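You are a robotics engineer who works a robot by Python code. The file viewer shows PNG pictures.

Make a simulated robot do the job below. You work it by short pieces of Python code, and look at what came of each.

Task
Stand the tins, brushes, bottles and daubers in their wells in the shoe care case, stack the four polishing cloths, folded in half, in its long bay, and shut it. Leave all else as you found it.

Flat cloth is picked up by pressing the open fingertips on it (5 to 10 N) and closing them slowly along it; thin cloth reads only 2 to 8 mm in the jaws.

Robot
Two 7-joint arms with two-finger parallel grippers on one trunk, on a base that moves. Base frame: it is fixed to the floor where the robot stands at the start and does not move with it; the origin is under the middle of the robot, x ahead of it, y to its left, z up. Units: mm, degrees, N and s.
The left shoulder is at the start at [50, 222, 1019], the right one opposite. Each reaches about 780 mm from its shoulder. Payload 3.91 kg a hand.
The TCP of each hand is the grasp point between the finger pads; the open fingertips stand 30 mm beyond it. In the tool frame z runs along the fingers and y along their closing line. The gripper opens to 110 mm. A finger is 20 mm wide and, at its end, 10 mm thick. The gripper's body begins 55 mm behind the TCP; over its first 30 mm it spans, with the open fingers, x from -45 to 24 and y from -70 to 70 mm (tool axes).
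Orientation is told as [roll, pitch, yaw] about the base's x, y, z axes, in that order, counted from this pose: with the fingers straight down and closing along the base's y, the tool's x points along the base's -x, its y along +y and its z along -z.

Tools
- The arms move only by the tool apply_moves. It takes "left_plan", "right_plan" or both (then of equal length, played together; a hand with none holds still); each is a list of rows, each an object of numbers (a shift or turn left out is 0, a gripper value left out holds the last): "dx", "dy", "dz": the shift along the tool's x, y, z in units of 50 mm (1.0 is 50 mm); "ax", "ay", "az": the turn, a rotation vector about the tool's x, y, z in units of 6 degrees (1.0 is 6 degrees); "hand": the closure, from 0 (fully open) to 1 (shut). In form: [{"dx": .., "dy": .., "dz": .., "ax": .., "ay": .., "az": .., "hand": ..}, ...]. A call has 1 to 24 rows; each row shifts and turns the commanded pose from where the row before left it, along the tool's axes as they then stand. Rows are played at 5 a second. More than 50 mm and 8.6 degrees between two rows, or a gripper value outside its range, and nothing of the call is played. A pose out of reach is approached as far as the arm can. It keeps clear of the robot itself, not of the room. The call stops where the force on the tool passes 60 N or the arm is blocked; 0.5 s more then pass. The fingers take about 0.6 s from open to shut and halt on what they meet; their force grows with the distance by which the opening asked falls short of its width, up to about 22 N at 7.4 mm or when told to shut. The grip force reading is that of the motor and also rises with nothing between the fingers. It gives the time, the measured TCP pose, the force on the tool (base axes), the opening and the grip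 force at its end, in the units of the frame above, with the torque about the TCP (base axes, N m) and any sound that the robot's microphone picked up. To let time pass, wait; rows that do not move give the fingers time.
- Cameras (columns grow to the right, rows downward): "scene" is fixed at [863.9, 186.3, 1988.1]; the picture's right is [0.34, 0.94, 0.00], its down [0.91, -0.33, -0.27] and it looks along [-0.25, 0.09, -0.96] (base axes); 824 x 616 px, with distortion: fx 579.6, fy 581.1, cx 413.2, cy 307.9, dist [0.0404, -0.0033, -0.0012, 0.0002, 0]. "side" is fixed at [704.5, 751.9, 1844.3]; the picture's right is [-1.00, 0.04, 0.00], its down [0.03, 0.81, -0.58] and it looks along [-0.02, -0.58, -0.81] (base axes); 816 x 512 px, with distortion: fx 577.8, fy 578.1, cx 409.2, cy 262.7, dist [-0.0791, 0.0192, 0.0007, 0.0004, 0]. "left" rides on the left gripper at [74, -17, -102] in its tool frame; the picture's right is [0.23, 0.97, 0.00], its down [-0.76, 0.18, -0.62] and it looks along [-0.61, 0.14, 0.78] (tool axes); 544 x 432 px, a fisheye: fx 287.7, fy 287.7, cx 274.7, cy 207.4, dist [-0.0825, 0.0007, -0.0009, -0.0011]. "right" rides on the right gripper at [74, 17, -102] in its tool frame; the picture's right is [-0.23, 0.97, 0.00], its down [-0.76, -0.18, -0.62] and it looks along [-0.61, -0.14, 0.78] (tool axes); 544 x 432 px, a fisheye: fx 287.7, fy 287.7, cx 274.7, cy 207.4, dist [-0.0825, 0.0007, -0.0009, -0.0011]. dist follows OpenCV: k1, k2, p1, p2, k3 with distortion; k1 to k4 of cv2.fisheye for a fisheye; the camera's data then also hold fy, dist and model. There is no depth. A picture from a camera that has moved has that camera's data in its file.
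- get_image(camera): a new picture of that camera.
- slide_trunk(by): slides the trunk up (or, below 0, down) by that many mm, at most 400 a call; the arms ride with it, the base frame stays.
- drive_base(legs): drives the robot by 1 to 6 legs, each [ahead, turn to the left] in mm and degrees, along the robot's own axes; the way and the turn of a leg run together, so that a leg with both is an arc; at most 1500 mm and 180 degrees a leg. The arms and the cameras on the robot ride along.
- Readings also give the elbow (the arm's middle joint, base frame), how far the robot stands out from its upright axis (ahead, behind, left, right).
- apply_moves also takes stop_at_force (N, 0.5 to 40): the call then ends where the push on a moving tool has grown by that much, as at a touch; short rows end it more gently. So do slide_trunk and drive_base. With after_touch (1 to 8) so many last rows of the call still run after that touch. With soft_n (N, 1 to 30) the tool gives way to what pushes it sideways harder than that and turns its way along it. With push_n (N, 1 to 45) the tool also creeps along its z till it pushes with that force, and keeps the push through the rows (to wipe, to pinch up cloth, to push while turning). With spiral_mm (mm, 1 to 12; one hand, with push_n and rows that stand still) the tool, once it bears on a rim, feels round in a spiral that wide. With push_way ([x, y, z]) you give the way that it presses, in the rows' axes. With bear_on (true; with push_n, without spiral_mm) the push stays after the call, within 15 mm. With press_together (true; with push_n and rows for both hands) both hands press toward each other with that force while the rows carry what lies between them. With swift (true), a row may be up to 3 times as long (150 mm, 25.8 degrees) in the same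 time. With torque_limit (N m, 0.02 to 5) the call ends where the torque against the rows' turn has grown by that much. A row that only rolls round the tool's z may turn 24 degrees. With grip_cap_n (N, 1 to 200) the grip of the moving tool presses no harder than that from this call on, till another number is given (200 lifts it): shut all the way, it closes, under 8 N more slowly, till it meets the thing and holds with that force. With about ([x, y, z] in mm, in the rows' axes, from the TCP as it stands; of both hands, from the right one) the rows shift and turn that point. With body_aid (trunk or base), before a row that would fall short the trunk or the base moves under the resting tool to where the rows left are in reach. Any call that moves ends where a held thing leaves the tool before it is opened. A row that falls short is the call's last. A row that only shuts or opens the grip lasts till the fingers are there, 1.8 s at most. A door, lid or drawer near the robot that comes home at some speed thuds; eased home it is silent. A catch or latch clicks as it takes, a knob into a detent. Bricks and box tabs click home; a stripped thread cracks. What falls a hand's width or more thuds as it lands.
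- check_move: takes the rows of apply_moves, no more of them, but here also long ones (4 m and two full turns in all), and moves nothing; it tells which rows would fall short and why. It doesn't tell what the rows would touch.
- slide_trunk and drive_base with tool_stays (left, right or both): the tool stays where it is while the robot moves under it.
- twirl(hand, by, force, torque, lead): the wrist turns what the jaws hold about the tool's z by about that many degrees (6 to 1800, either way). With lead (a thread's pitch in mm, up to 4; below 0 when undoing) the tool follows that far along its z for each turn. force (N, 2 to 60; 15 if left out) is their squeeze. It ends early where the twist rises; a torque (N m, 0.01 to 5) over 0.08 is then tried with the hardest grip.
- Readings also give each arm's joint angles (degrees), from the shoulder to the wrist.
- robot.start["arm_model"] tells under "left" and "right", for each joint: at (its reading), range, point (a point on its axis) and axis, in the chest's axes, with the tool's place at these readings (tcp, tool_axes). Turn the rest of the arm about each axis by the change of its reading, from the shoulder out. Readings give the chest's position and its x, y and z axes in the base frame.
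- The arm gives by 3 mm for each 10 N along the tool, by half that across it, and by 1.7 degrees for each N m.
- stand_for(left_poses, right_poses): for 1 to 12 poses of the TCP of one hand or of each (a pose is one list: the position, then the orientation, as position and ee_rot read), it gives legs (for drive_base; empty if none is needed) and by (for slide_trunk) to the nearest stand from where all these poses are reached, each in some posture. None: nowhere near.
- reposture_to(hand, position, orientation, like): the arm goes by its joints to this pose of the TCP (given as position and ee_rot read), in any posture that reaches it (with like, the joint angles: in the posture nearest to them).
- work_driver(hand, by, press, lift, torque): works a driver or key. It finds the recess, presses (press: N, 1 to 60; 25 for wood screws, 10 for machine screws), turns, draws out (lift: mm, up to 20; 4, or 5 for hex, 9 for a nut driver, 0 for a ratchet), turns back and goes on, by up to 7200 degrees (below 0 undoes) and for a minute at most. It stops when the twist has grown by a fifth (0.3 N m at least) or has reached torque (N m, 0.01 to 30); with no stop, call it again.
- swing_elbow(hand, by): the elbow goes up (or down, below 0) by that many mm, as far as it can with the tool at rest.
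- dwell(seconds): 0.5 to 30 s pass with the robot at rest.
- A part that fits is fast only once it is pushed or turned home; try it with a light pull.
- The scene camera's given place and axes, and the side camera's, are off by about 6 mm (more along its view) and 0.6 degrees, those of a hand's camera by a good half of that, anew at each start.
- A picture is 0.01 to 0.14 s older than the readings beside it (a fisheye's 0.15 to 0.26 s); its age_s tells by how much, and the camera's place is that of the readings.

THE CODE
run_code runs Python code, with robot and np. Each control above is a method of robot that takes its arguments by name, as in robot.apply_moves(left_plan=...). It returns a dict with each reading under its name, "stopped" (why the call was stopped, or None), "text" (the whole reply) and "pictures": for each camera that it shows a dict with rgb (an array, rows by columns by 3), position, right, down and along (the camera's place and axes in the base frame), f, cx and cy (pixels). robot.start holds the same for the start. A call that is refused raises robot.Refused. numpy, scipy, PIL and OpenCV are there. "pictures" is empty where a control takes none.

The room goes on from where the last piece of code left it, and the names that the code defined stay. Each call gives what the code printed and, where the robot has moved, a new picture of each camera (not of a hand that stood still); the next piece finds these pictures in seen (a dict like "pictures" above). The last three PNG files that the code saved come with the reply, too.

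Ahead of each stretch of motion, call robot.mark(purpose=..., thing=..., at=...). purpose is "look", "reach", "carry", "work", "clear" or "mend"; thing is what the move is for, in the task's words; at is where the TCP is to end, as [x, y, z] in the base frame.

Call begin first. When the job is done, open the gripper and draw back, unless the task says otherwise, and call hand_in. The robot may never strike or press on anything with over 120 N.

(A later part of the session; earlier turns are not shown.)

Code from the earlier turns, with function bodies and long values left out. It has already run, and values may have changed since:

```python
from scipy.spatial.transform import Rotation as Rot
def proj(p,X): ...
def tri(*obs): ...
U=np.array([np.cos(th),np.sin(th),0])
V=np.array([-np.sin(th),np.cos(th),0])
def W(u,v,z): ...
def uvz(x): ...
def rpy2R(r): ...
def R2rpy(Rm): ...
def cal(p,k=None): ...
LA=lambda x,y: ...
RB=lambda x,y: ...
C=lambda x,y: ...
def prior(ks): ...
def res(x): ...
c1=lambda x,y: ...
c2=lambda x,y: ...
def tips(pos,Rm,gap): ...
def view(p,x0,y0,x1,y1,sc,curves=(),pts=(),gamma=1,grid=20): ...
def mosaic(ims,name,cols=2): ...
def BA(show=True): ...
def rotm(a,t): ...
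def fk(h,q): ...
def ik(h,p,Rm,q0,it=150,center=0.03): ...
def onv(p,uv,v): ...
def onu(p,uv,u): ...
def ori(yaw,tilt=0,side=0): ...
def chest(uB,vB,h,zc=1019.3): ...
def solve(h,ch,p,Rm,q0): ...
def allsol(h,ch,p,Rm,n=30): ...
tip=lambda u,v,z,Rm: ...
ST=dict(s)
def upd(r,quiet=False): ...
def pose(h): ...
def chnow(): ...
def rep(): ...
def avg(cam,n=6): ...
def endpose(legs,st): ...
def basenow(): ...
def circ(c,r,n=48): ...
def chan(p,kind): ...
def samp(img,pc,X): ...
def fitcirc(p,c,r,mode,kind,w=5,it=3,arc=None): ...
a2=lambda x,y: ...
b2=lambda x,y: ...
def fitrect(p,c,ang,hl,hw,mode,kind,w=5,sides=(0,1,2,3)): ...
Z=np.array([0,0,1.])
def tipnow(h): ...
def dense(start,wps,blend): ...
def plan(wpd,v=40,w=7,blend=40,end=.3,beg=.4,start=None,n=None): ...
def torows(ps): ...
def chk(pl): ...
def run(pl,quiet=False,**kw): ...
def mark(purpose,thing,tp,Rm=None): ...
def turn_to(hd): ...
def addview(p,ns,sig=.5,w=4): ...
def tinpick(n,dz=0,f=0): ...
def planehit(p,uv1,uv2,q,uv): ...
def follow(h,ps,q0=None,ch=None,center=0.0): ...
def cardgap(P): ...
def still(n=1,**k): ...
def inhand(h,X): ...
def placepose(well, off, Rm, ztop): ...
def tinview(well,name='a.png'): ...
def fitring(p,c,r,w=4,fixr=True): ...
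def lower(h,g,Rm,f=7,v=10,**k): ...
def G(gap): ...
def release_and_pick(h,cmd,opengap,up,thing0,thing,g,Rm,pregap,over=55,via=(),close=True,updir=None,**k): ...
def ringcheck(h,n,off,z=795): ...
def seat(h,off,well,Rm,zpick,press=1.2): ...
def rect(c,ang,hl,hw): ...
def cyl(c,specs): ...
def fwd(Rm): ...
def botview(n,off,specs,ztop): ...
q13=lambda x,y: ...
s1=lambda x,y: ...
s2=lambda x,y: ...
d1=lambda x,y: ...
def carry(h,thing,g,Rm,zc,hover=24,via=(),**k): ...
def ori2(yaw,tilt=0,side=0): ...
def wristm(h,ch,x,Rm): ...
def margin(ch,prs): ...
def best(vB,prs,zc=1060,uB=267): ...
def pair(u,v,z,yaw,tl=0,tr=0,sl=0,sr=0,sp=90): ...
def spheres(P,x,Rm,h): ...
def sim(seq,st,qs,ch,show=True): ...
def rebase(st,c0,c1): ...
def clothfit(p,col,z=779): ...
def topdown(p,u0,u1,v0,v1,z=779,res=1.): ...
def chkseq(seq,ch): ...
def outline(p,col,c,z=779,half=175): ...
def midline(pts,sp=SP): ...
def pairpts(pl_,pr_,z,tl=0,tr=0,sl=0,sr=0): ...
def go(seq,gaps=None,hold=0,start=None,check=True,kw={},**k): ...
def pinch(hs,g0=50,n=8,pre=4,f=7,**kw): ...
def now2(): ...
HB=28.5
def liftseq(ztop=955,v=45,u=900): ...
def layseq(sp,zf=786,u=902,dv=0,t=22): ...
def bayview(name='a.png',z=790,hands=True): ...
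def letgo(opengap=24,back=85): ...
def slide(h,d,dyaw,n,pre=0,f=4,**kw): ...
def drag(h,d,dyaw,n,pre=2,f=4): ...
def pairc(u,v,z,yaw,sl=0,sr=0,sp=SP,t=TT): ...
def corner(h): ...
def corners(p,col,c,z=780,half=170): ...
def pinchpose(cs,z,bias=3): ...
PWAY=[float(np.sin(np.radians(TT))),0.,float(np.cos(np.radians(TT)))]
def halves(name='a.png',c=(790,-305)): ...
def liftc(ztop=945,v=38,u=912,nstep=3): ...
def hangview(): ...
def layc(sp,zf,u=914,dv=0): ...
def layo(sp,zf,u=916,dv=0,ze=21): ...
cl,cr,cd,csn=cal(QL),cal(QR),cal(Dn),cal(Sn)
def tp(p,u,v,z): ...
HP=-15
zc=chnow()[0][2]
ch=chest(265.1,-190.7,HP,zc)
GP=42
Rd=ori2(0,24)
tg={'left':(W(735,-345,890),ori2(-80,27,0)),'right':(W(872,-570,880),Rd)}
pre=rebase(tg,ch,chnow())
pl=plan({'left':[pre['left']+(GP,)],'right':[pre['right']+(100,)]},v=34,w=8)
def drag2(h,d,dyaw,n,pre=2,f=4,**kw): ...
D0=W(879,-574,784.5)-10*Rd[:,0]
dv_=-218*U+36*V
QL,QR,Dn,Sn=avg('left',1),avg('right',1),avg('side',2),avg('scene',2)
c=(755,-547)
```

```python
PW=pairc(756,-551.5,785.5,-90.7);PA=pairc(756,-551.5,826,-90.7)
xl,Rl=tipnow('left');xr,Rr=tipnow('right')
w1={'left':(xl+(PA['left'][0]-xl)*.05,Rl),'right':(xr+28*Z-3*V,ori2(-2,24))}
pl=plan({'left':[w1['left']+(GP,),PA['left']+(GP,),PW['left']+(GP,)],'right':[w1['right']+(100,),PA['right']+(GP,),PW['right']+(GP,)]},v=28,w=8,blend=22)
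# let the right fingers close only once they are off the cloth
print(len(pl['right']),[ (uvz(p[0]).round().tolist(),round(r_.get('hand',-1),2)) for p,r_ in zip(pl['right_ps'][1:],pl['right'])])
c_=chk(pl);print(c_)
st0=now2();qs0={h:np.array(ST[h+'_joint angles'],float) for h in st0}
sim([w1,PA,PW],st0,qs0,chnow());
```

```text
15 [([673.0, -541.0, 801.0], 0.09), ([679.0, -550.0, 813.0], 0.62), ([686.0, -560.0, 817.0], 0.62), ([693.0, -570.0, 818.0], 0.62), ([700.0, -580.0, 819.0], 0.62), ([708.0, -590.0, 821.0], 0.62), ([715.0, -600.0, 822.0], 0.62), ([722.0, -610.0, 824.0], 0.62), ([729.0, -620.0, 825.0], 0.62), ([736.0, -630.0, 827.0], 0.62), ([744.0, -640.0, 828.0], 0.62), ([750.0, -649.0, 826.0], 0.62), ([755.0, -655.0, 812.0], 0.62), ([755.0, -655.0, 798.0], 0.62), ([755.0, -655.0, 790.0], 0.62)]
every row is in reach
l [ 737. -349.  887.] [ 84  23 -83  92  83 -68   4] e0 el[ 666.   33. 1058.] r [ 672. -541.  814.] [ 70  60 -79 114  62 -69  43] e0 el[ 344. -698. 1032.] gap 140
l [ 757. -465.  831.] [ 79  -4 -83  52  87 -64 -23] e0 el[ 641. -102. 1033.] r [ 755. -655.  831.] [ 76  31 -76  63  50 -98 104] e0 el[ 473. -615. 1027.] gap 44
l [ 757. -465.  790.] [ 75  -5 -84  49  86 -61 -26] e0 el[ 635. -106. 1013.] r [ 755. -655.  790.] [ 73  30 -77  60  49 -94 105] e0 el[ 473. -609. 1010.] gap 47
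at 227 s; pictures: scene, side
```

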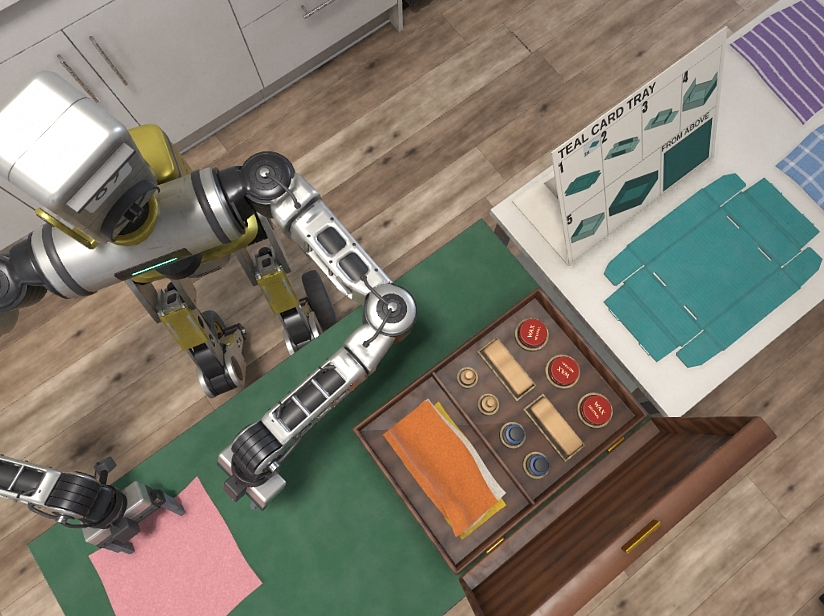

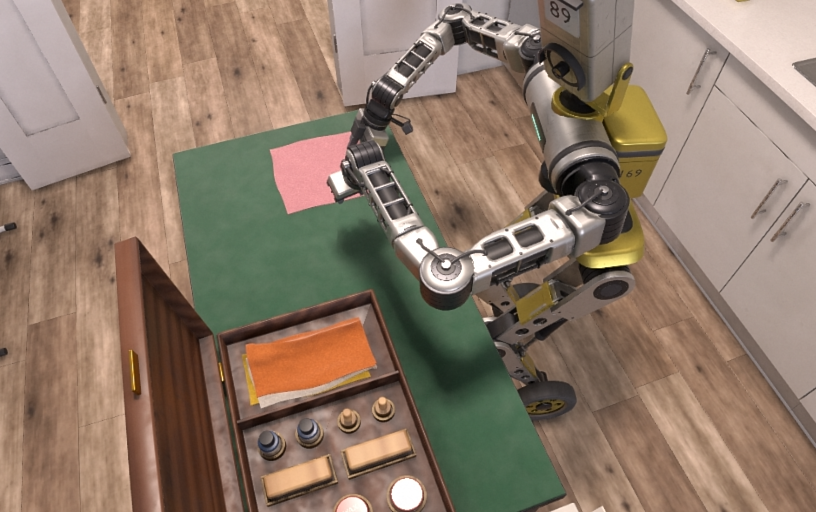

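```python
PWh=pairc(756,-551.5,800,-90.7);PA=pairc(756,-551.5,836,-90.7)
w1={'left':(xl+(PA['left'][0]-xl)*.05,Rl),'right':(xr+36*Z-3*V,ori2(-2,24))}
pl=plan({'left':[w1['left'],PA['left'],PWh['left']],'right':[w1['right'],PA['right'],PWh['right']]},v=28,w=8,blend=24)
for i,r_ in enumerate(pl['right']):
    if i>=2: r_['hand']=G(max(GP,100-(i-1)*12))
c_=chk(pl);assert 'short' not in c_,c_
mark('reach','pink polishing cloth',*PW['right'])
r=run(pl)
r=go([PW],v=20)
mark('work','pink polishing cloth',*PW['right'])
r=pinch(('left','right'),g0=GP,n=6,pre=4,push_way=PWAY)
halves(c=(756,-551))
```

```text
>> ["left joints allow a turn about the tool's z of: [140.0, -200.0]", "right joints allow a turn about the tool's z of: [70.0, -280.0]", 'stops so far: 1']
t 230.0 stopped None | chest [ 265.3 -190.7 1085.4] head -14.74 [313.5, -110.1, 2.2]
  left tip [ 757.3 -465.8  804.6] rpy [0.0, -27.1, -73.4] F [-0.  -0.8  0.3] gap 41.7 gf 0.0 q [ 76  -5 -82  50  85 -63 -24] el [ 637. -104. 1018.]
  right tip [ 752.6 -655.4  798.3] rpy [-0.7, -27.2, -73.4] F [ 0.7 -0.7 -2.3] gap 42.5 gf 0.0 q [ 74  30 -77  61  49 -95 105] el [ 473. -611. 1014.]
  >> ["left joints allow a turn about the tool's z of: [140.0, -200.0]", "right joints allow a turn about the tool's z of: [70.0, -280.0]", 'stops so far: 1']
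t 230.8 stopped None | chest [ 265.3 -190.8 1085.4] head -14.74 [313.5, -110.1, 2.2]
  left tip [ 756.6 -465.1  789.8] rpy [0.0, -27.1, -73.9] F [-0.  -0.1  1.1] gap 41.7 gf 0.0 q [ 75  -5 -83  49  84 -62 -26] el [ 634. -105. 1010.]
  right tip [ 754.4 -655.9  789.8] rpy [-0.4, -26.8, -73.6] F [ 0.5  0.  -1.2] gap 42.5 gf 0.2 q [ 73  29 -77  60  49 -94 105] el [ 474. -609. 1010.]
  >> ['left_mean force: [1.06, 0.56, 6.44]', 'right_mean force: [0.36, -0.72, 6.41]', "left joints allow a turn about the tool's z of: [140.0, -200.0]", "right joints allow a turn about the tool's z of: [70.0, -280.0]", 'stops so far: 1']
t 238.3 stopped None | chest [ 264.3 -189.9 1085.4] head -14.74 [313.5, -110.1, 2.2]
  left tip [ 756.7 -465.4  785.4] rpy [0.1, -26.8, -74.3] F [1.6 0.1 6.8] gap 2.0 gf 21.7 q [ 74  -6 -82  47  84 -62 -27] el [ 632. -109. 1008.]
  right tip [ 755.5 -655.   785.7] rpy [0.2, -26.9, -73.8] F [ 0.5 -0.9  6.8] gap 7.8 gf 2.7 q [ 72  29 -77  59  48 -93 105] el [ 474. -607. 1007.]
[ 756.9 -456.5  780.9] [ 755.6 -646.1  781.2]
at 238 s; pictures: scene, right, left, side, a.png
```

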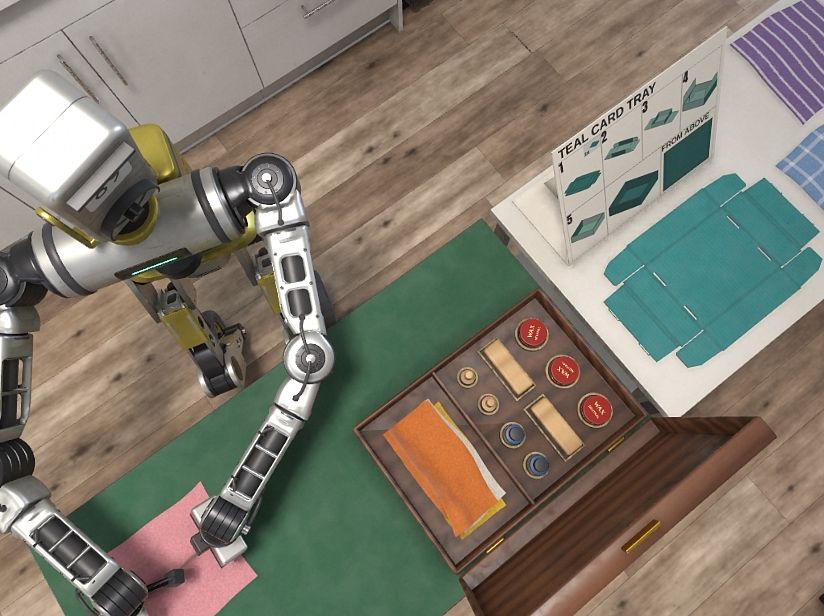

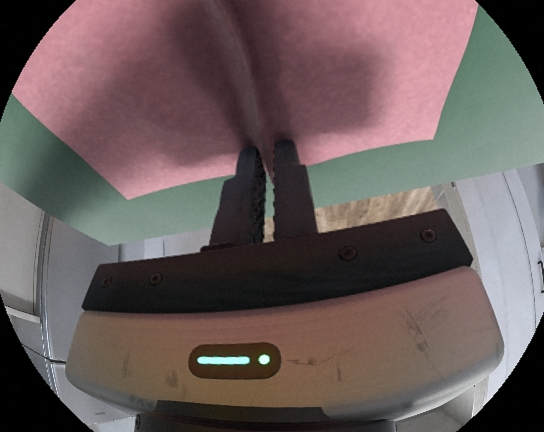

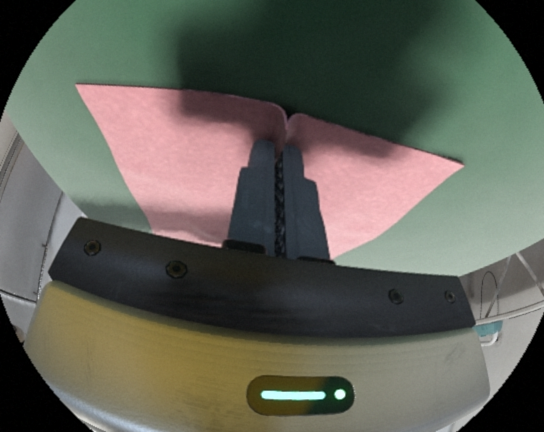

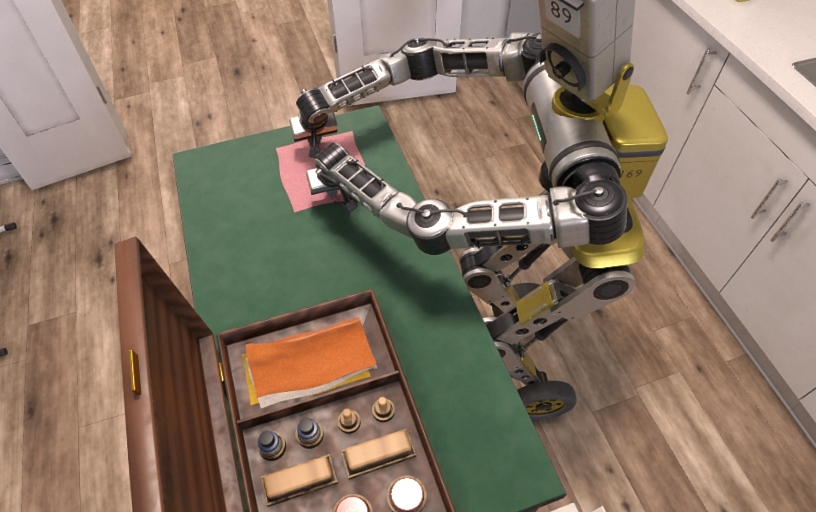

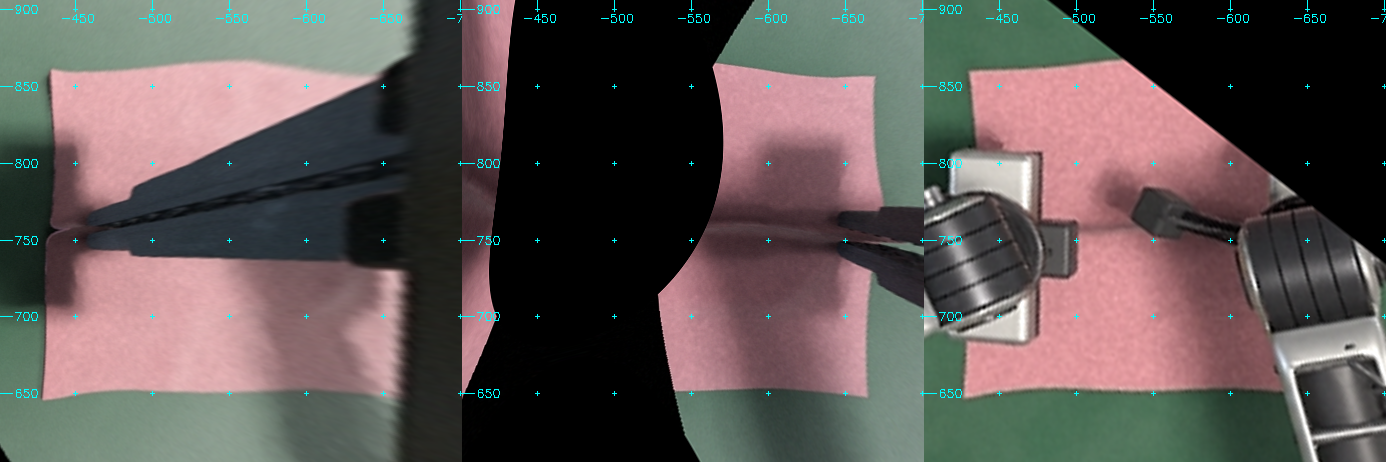

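```python
mark('work','pink polishing cloth',*tipnow('right'))
r=run({'right':still(1,hand=1.0)},grip_cap_n=20)
```

```text
>> ['left_mean force: [1.48, 0.6, 6.88]', 'right_mean force: [0.7, -0.64, 6.83]', "right joints allow a turn about the tool's z of: [70.0, -280.0]", 'stops so far: 1']
t 238.6 stopped None | chest [ 264.2 -189.9 1085.5] head -14.74 [313.5, -110.1, 2.2]
  left tip [ 756.7 -465.4  785.4] rpy [0.1, -26.8, -74.3] F [ 1.6 -0.1  6.9] gap 2.0 gf 21.8 q [ 74  -6 -82  47  84 -62 -27] el [ 632. -109. 1008.]
  right tip [ 755.5 -655.   785.7] rpy [0.2, -26.9, -73.8] F [ 0.5 -0.8  6.8] gap 7.8 gf 3.2 q [ 72  29 -77  59  48 -93 105] el [ 474. -607. 1007.]
at 239 s; pictures: scene, side
```

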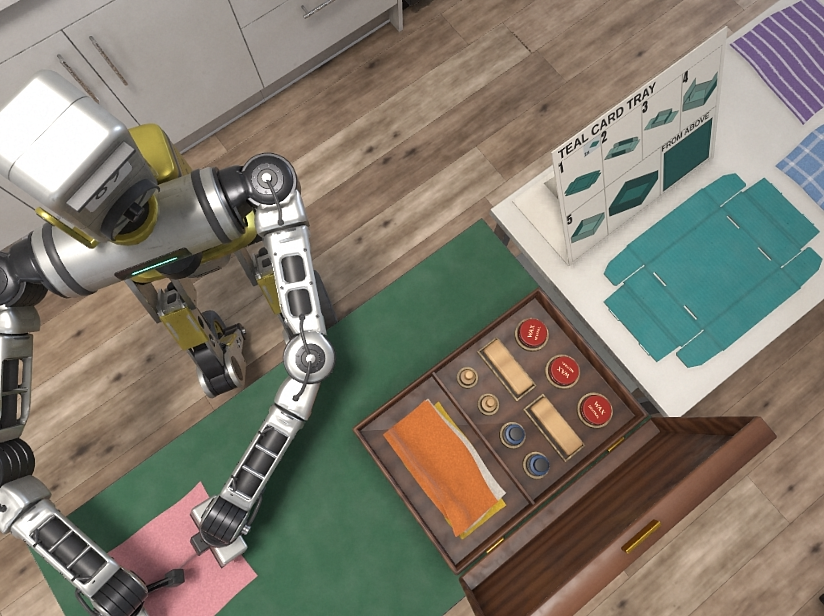

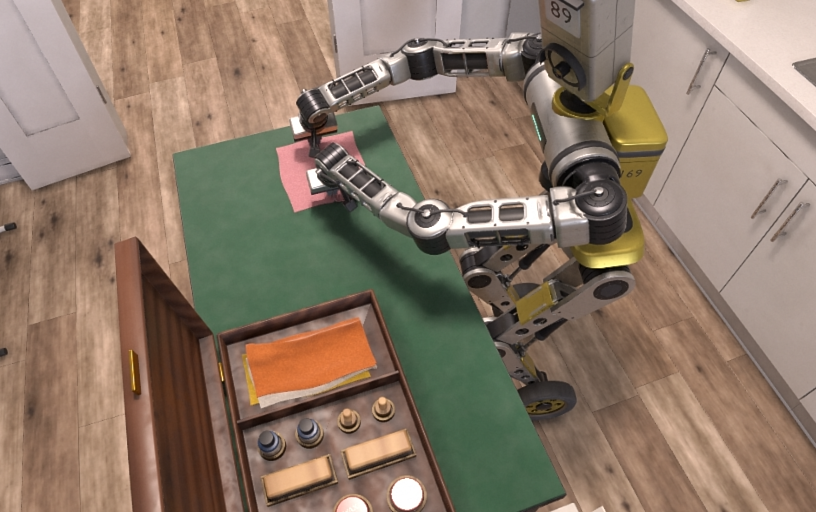

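```python
mark('mend','pink polishing cloth',*tipnow('right'))
r=run({'right':still(1,hand=G(12.2))+still(1,hand=1.0)},grip_cap_n=200)
halves(c=(756,-551))
```

```text
>> ['left_mean force: [0.6, 1.07, 7.44]', 'right_mean force: [-0.61, -0.65, -0.89]', "right joints allow a turn about the tool's z of: [70.0, -280.0]", 'stops so far: 1']
t 240.6 stopped None | chest [ 264.5 -190.1 1085.5] head -14.74 [313.5, -110.1, 2.2]
  left tip [ 756.7 -465.4  785.4] rpy [0.1, -26.8, -74.2] F [1.1 0.2 6.8] gap 2.0 gf 22.1 q [ 74  -6 -82  47  84 -62 -27] el [ 632. -109. 1008.]
  right tip [ 756.1 -655.2  785.7] rpy [-0.1, -26.9, -73.7] F [-1.7  0.1  0.7] gap 2.3 gf 22.5 q [ 72  29 -76  59  48 -93 105] el [ 475. -607. 1007.]
[ 756.9 -456.5  780.9] [ 756.2 -646.3  781.2]
at 241 s; pictures: scene, right, side, a.png
```

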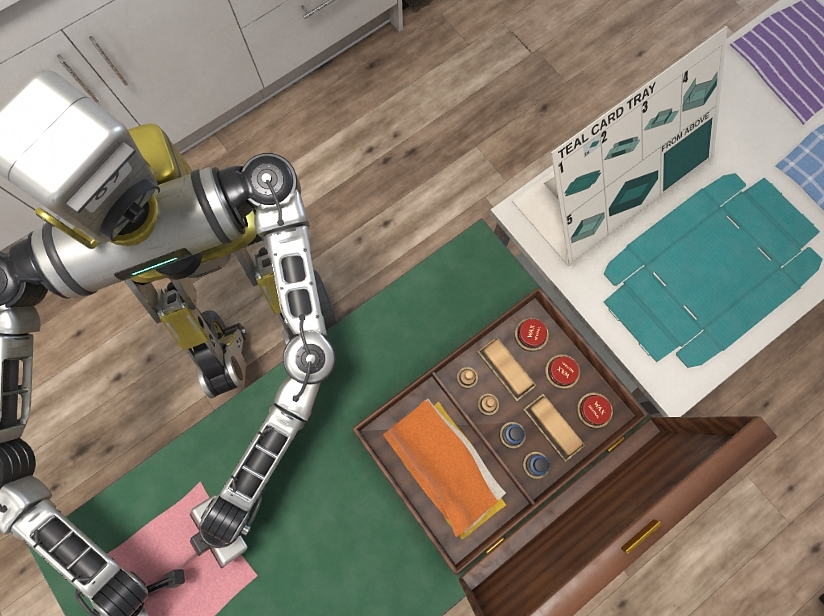

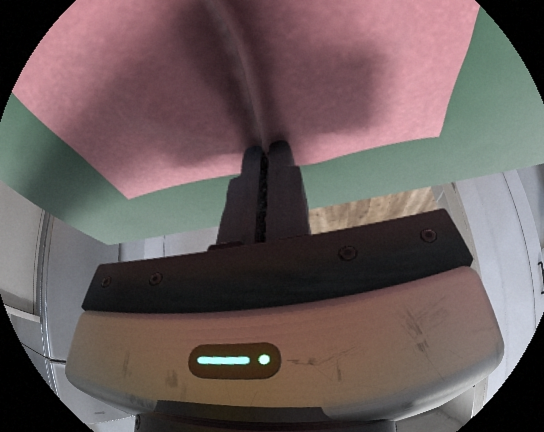

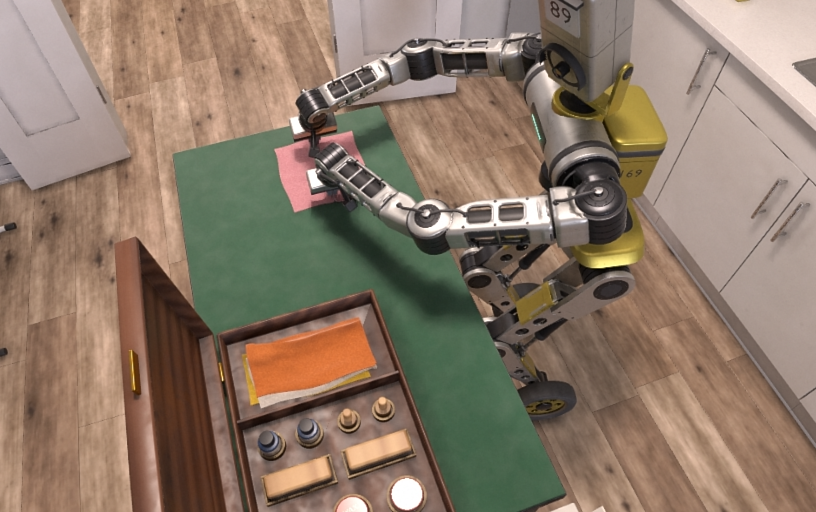

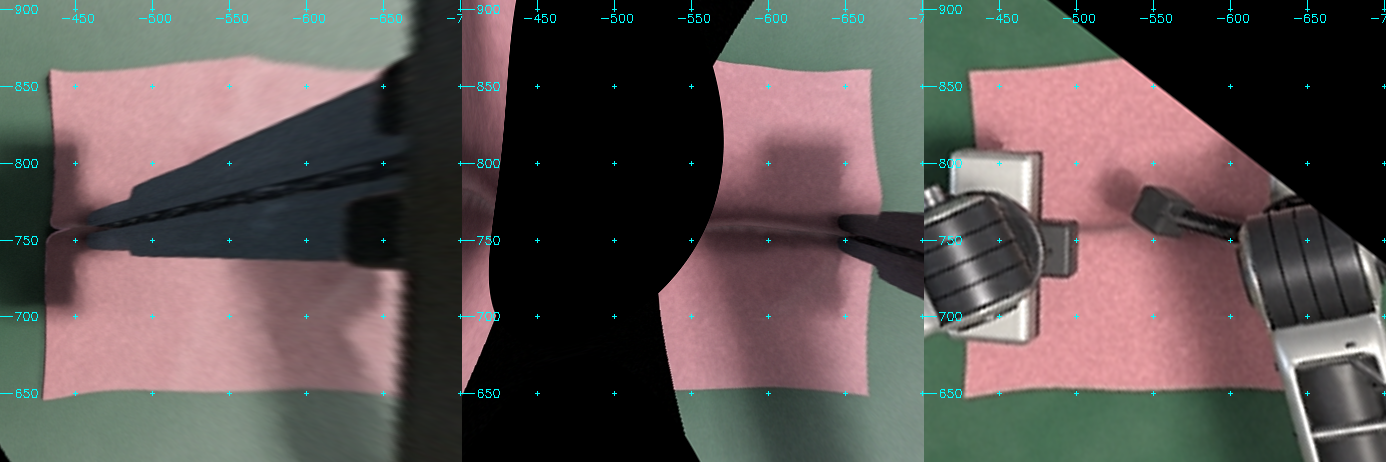

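```python
seq,sp=liftc(ztop=962,v=38,u=914);print(sp,[uvz(s_['right'][0]).round() for s_ in seq])
seq[0]={h:(x+8*Z,Rm) for h,(x,Rm) in seq[0].items()}
mark('carry','pink polishing cloth',*layo(sp,803)[-1]['right'])
r=go(seq,v=30,w=6,blend=35)
if r is not None and not r['stopped'] and min(ST['left_finger_gap'],ST['right_finger_gap'])>1 :
    r=turn_to(HB);hangview()
```

```text
94.93340027506771 [array([ 756., -655.,  906.]), array([ 828., -626.,  960.]), array([ 898., -590.,  966.]), array([ 965., -548.,  966.])]
  >> ["left joints allow a turn about the tool's z of: [200.0, -170.0]", "right joints allow a turn about the tool's z of: [120.0, -220.0]", 'stops so far: 1']
t 244.9 stopped None | chest [ 265.1 -190.7 1084.5] head -14.74 [313.5, -110.1, 2.2]
  left tip [ 828.6 -414.4  962.2] rpy [10.9, -26.7, -31.5] F [-0.6 -1.8 -0.3] gap 2.0 gf 22.3 q [ 97  -3 -86  58  71 -79  31] el [ 646.  -96. 1120.]
  right tip [ 963.2 -548.4  959.4] rpy [35.1, -22.5, -42.0] F [ 0.2  1.3 -3.6] gap 2.0 gf 21.5 q [ 87  10 -58  26  64 -60  49] el [ 536. -526. 1082.]
t 247.6 stopped None | chest [ 265.2 -190.6 1084.5] head 29.07 [310.5, -107.2, 46.0]
  left tip [827.2  38.1 962.5] rpy [10.9, -26.6, 12.3] F [ 0.9 -1.9 -1.5] gap 2.0 gf 21.7 q [ 97  -3 -86  58  71 -79  31] el [ 475.  140. 1120.]
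  right tip [1016.7   34.5  959.2] rpy [35.1, -22.4, 2.3] F [ 0.4  2.2 -3.8] gap 2.0 gf 21.9 q [ 88   9 -58  25  64 -60  48] el [ 692. -244. 1083.]
[818.2  38.8 958. ] [1007.7   36.8  955.4]
at 248 s; pictures: scene, right, left, side, a.png
```

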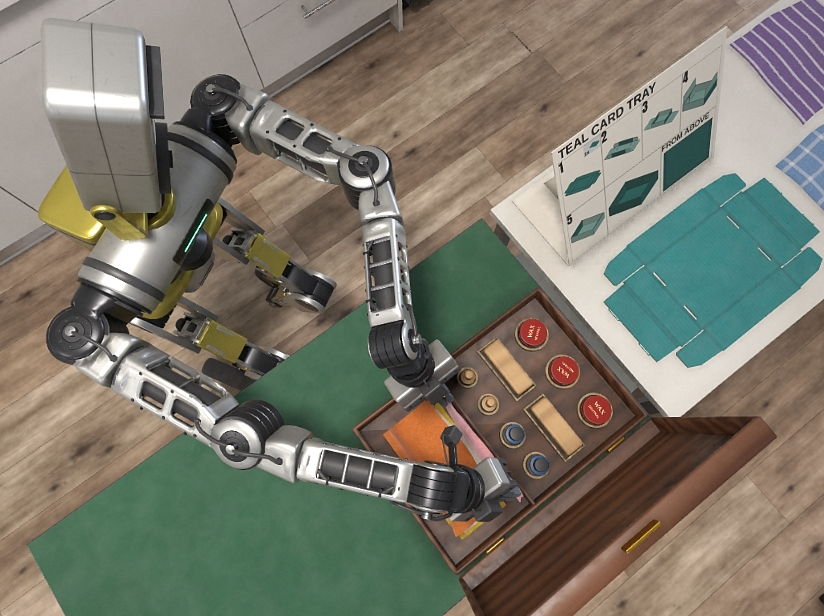

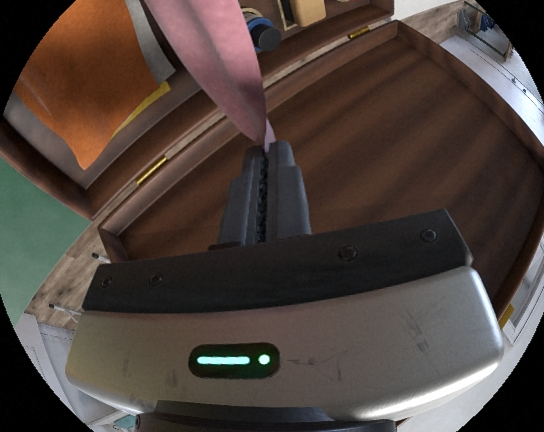

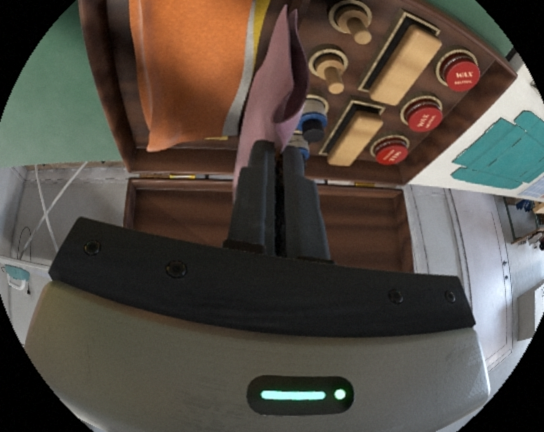

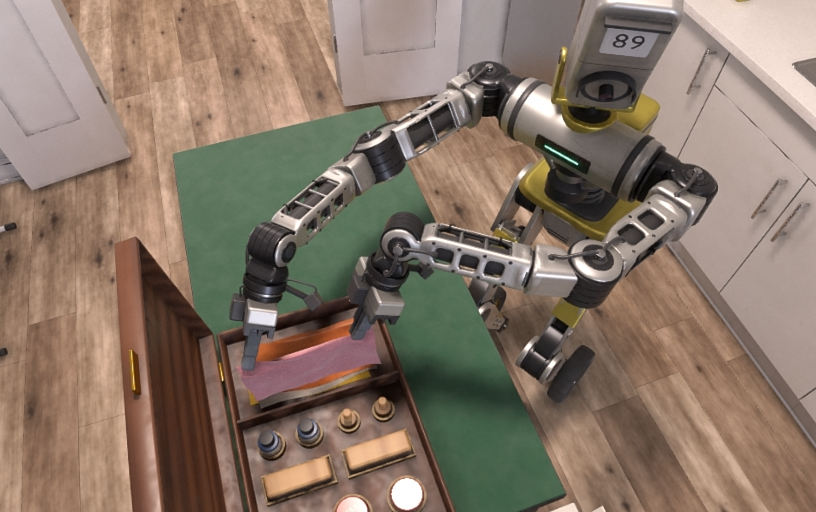

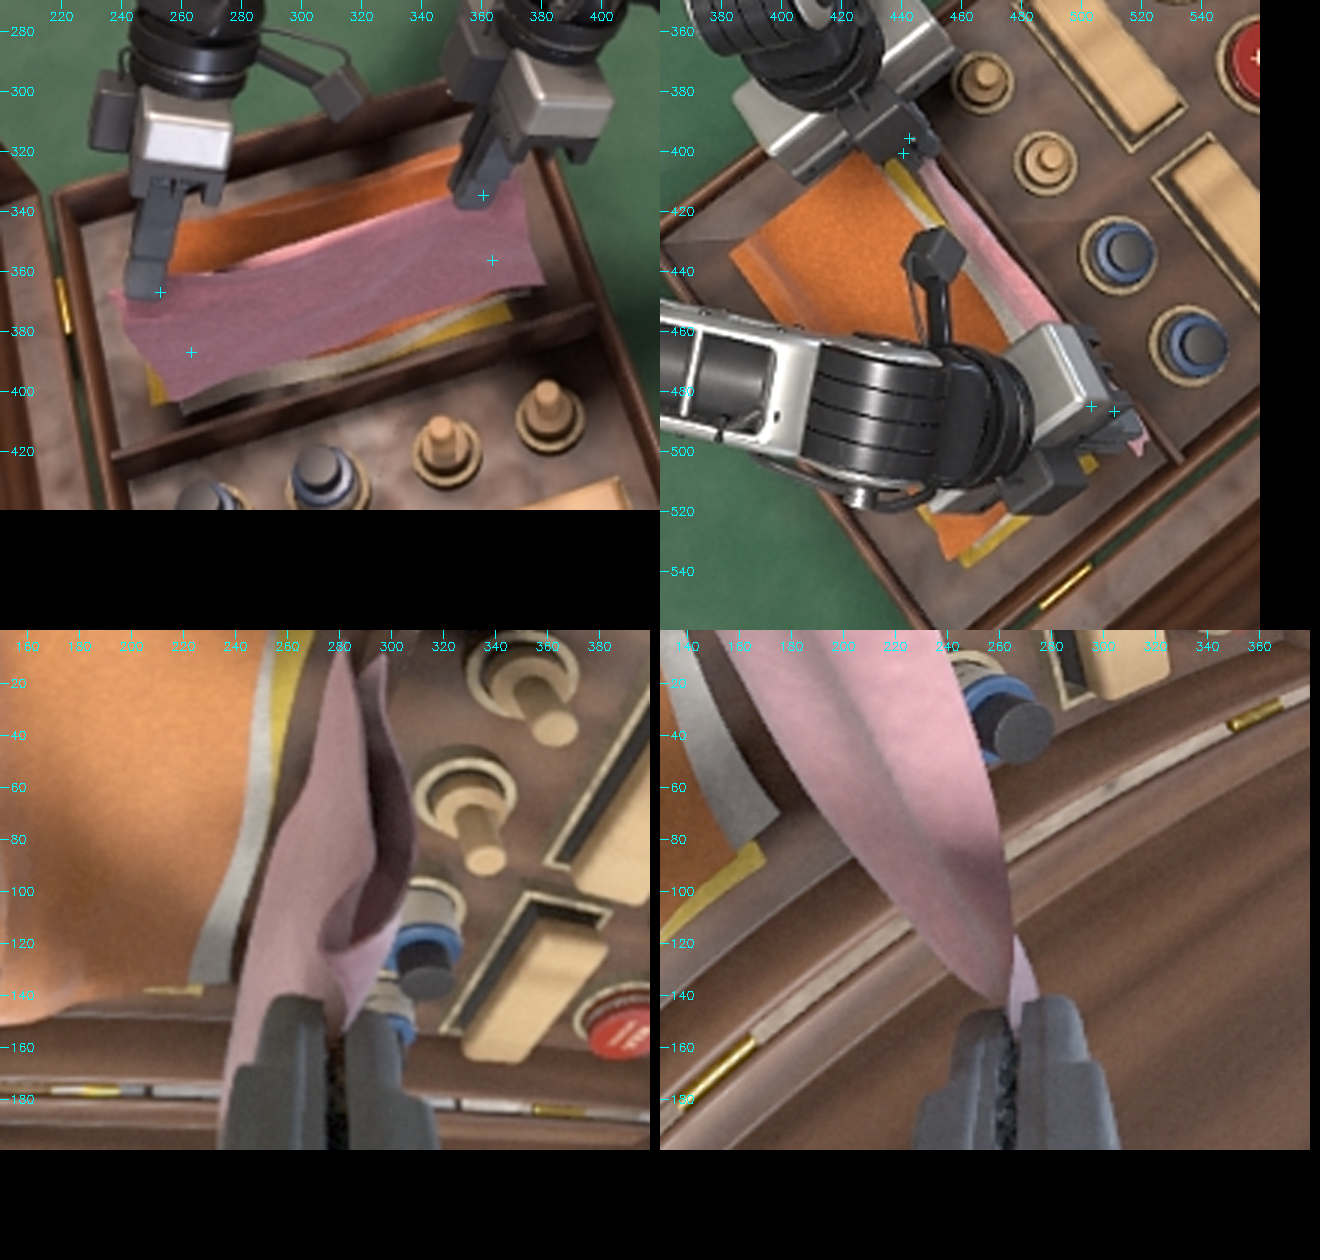

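```python
def layp(sp,u=916,ve=-66,sl=16,ze=826):
    return [pairc(u,35,922,0,10,32,sp),pairc(u,30,902,0,10,32,sp),pairc(u,4,882,0,12,30,sp),pairc(u,-34,851,0,14,28,sp),pairc(u,ve,ze,0,sl,26,sp)]
st0=now2();qs0={h:np.array(ST[h+'_joint angles'],float) for h in st0}
for sl in(10,16):
    L=layp(sp,sl=sl);sim(L,st0,qs0,chnow())
    pl=plan({h:[wp[h] for wp in L] for h in st0},v=16,blend=16);print(len(pl['left']),chk(pl))
```

```text
l [830.  34. 926.] [ 93  -3 -88  58  69 -76  33] e0 el[ 477.  139. 1102.] r [1020.   33.  926.] [ 84  10 -58  25  64 -57  48] e0 el[ 692. -246. 1065.] gap 47
l [830.  29. 906.] [ 92  -4 -89  59  68 -74  34] e0 el[ 479.  137. 1093.] r [1020.   28.  906.] [ 82  11 -58  28  63 -55  49] e0 el[ 694. -255. 1052.] gap 47
l [830.   3. 886.] [ 90  -8 -92  57  65 -74  37] e0 el[ 486.  116. 1084.] r [1020.    2.  886.] [ 78  17 -59  36  62 -57  51] e0 el[ 701. -283. 1035.] gap 47
l [830. -35. 855.] [ 87 -15 -95  53  62 -73  41] e0 el[ 494.   82. 1070.] r [1020.  -36.  855.] [ 73  24 -60  45  61 -56  52] e0 el[ 704. -319. 1014.] gap 47
l [830. -67. 830.] [ 84 -18 -95  50  62 -70  43] e0 el[ 495.   65. 1054.] r [1020.  -68.  830.] [ 70  28 -61  49  61 -56  52] e0 el[ 703. -344. 1002.] gap 47
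14 every row is in reach
l [830.  34. 926.] [ 93  -3 -88  58  69 -76  33] e0 el[ 477.  139. 1102.] r [1020.   33.  926.] [ 84  10 -58  25  64 -57  48] e0 el[ 692. -246. 1065.] gap 47
l [830.  29. 906.] [ 92  -4 -89  59  68 -74  34] e0 el[ 479.  137. 1093.] r [1020.   28.  906.] [ 82  11 -58  28  63 -55  49] e0 el[ 694. -255. 1052.] gap 47
l [830.   3. 886.] [ 90  -8 -92  57  65 -74  37] e0 el[ 486.  116. 1084.] r [1020.    2.  886.] [ 78  17 -59  36  62 -57  51] e0 el[ 701. -283. 1035.] gap 47
l [830. -35. 855.] [ 87 -15 -95  53  62 -73  41] e0 el[ 494.   82. 1070.] r [1020.  -36.  855.] [ 73  24 -60  45  61 -56  52] e0 el[ 704. -319. 1014.] gap 47
l [830. -67. 830.] [ 80 -19 -90  51  51 -76  42] e6 el[ 494.   58. 1038.] r [1020.  -68.  830.] [ 70  28 -61  49  61 -56  52] e0 el[ 703. -344. 1002.] gap 46
14 every row is in reach
at 249 s; pictures: scene, side
```

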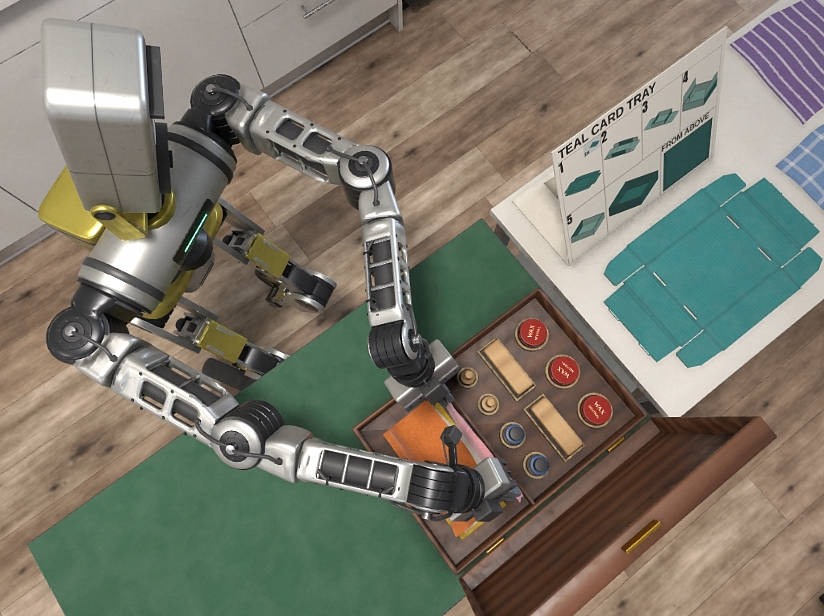

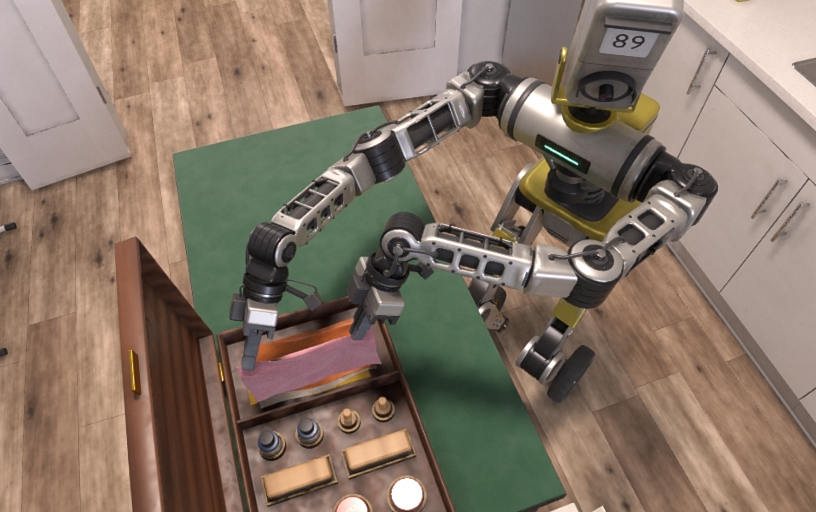

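```python
L=layp(sp,sl=13,ve=-67,ze=824)
mark('carry','pink polishing cloth',*L[-1]['right'])
r=go(L,hold=1,v=16,blend=16)
QL,QR,Dn,Sn=avg('left',1),avg('right',1),avg('side',2),avg('scene',2);print(corner('left'),corner('right'))
mosaic([topdown(Dn,740,1100,-170,110,805,.55)[0],topdown(Sn,740,1100,-170,110,805,.55)[0]],'a.png')
```

```text
>> ["left joints allow a turn about the tool's z of: [220.0, -140.0]", "right joints allow a turn about the tool's z of: [130.0, -230.0]", 'stops so far: 1']
t 252.7 stopped None | chest [ 265.2 -190.6 1085.9] head 29.08 [310.5, -107.2, 46.0]
  left tip [829.7 -68.2 828.4] rpy [14.5, -26.1, 10.5] F [-0.3  0.6 -0.6] gap 2.0 gf 21.5 q [ 84 -20 -96  48  60 -71  42] el [ 496.   53. 1054.]
  right tip [1019.6  -68.5  828. ] rpy [28.7, -24.2, 4.6] F [-1.2  1.  -1.8] gap 2.0 gf 22.0 q [ 69  28 -58  49  59 -56  51] el [ 701. -344.  998.]
[820.8 -67.2 824. ] [1010.7  -66.5  823.9]
at 253 s; pictures: scene, right, left, side, a.png
```

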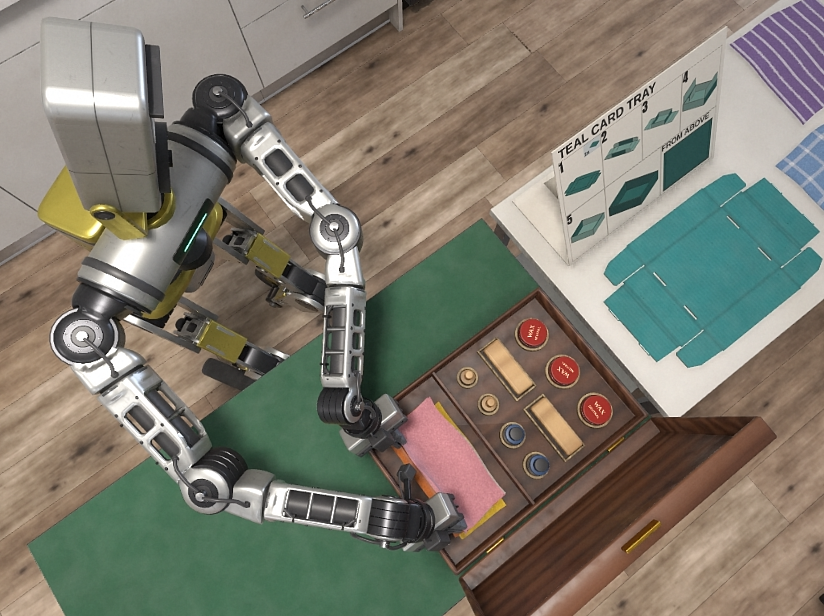

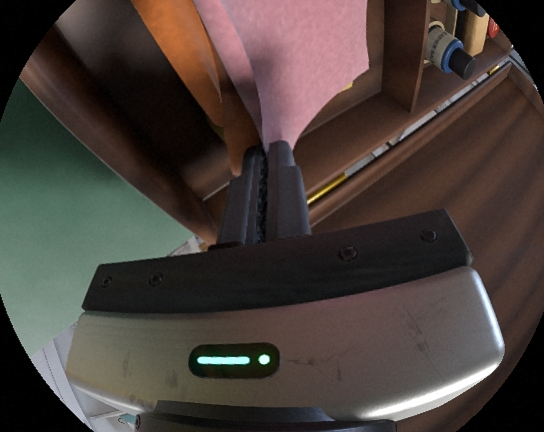

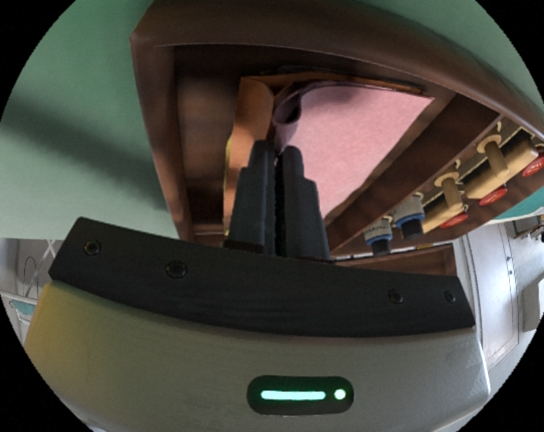

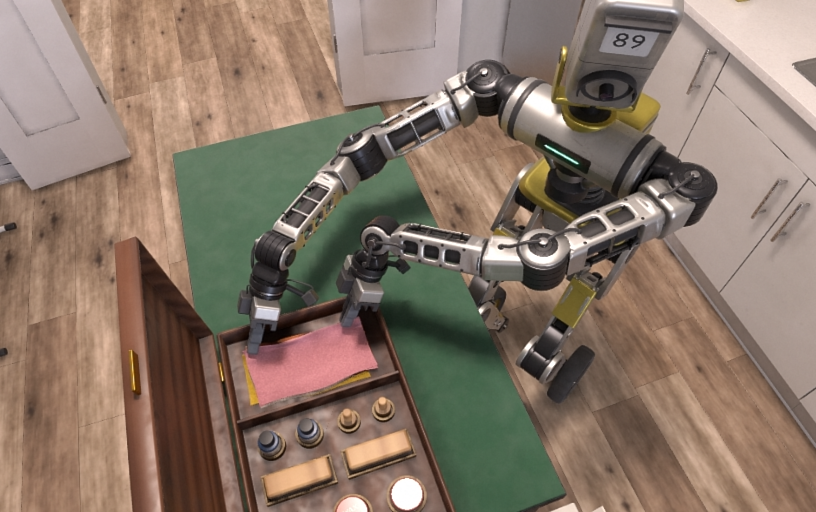

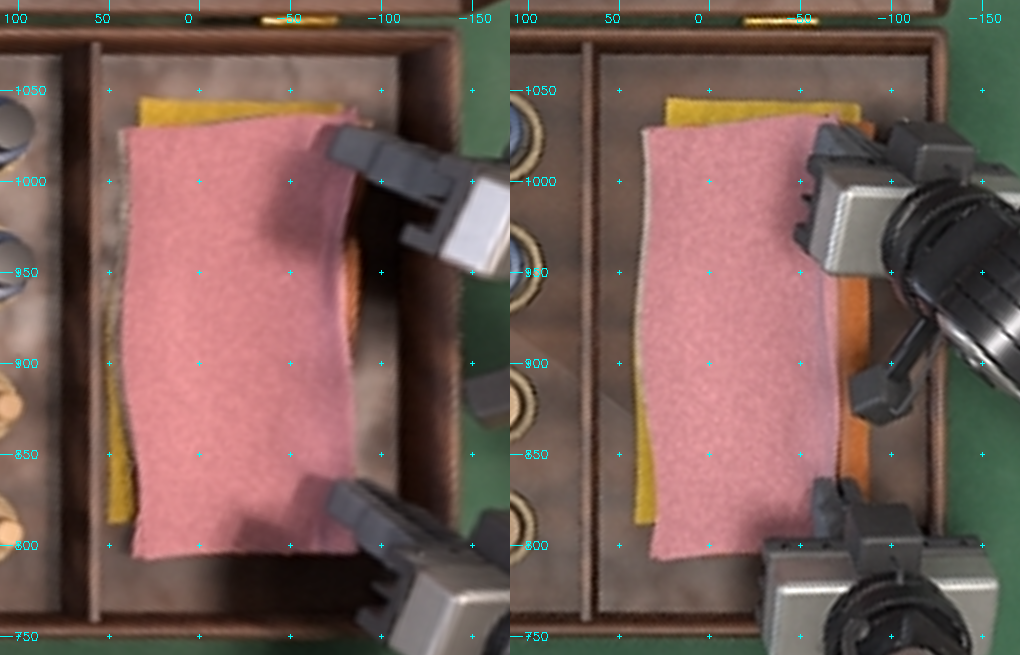

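```python
r=letgo(26,70)
Dn,Sn=bayview(z=805)
QL,QR=avg('left',4),avg('right',4)
mosaic([view(QL,220,40,420,230,4.5,gamma=.8),view(QR,170,0,380,190,4.5,gamma=.8)],'b.png')
```

```text
>> ['left_mean force: [-0.63, 0.44, -0.45]', 'right_mean force: [-1.1, 0.47, -2.0]', "left joints allow a turn about the tool's z of: [220.0, -140.0]", "right joints allow a turn about the tool's z of: [130.0, -230.0]", 'stops so far: 1']
  >> ["left joints allow a turn about the tool's z of: [220.0, -140.0]", "right joints allow a turn about the tool's z of: [150.0, -240.0]", 'stops so far: 1']
t 254.9 stopped None | chest [ 265.2 -190.7 1084.5] head 29.08 [310.5, -107.2, 46.0]
  left tip [797.4 -81.7 889.3] rpy [14.6, -26.2, 10.5] F [ 1.1 -1.7 -2.1] gap 26.1 gf 0.2 q [ 91 -15 -92  63  63 -80  49] el [ 495.   79. 1089.]
  right tip [987.9 -95.8 884. ] rpy [28.8, -24.3, 4.6] F [-1.2  0.2 -1.5] gap 26.1 gf 0.0 q [ 71  39 -60  70  61 -65  61] el [ 704. -400. 1013.]
at 255 s; pictures: scene, right, left, side, a.png, b.png
```

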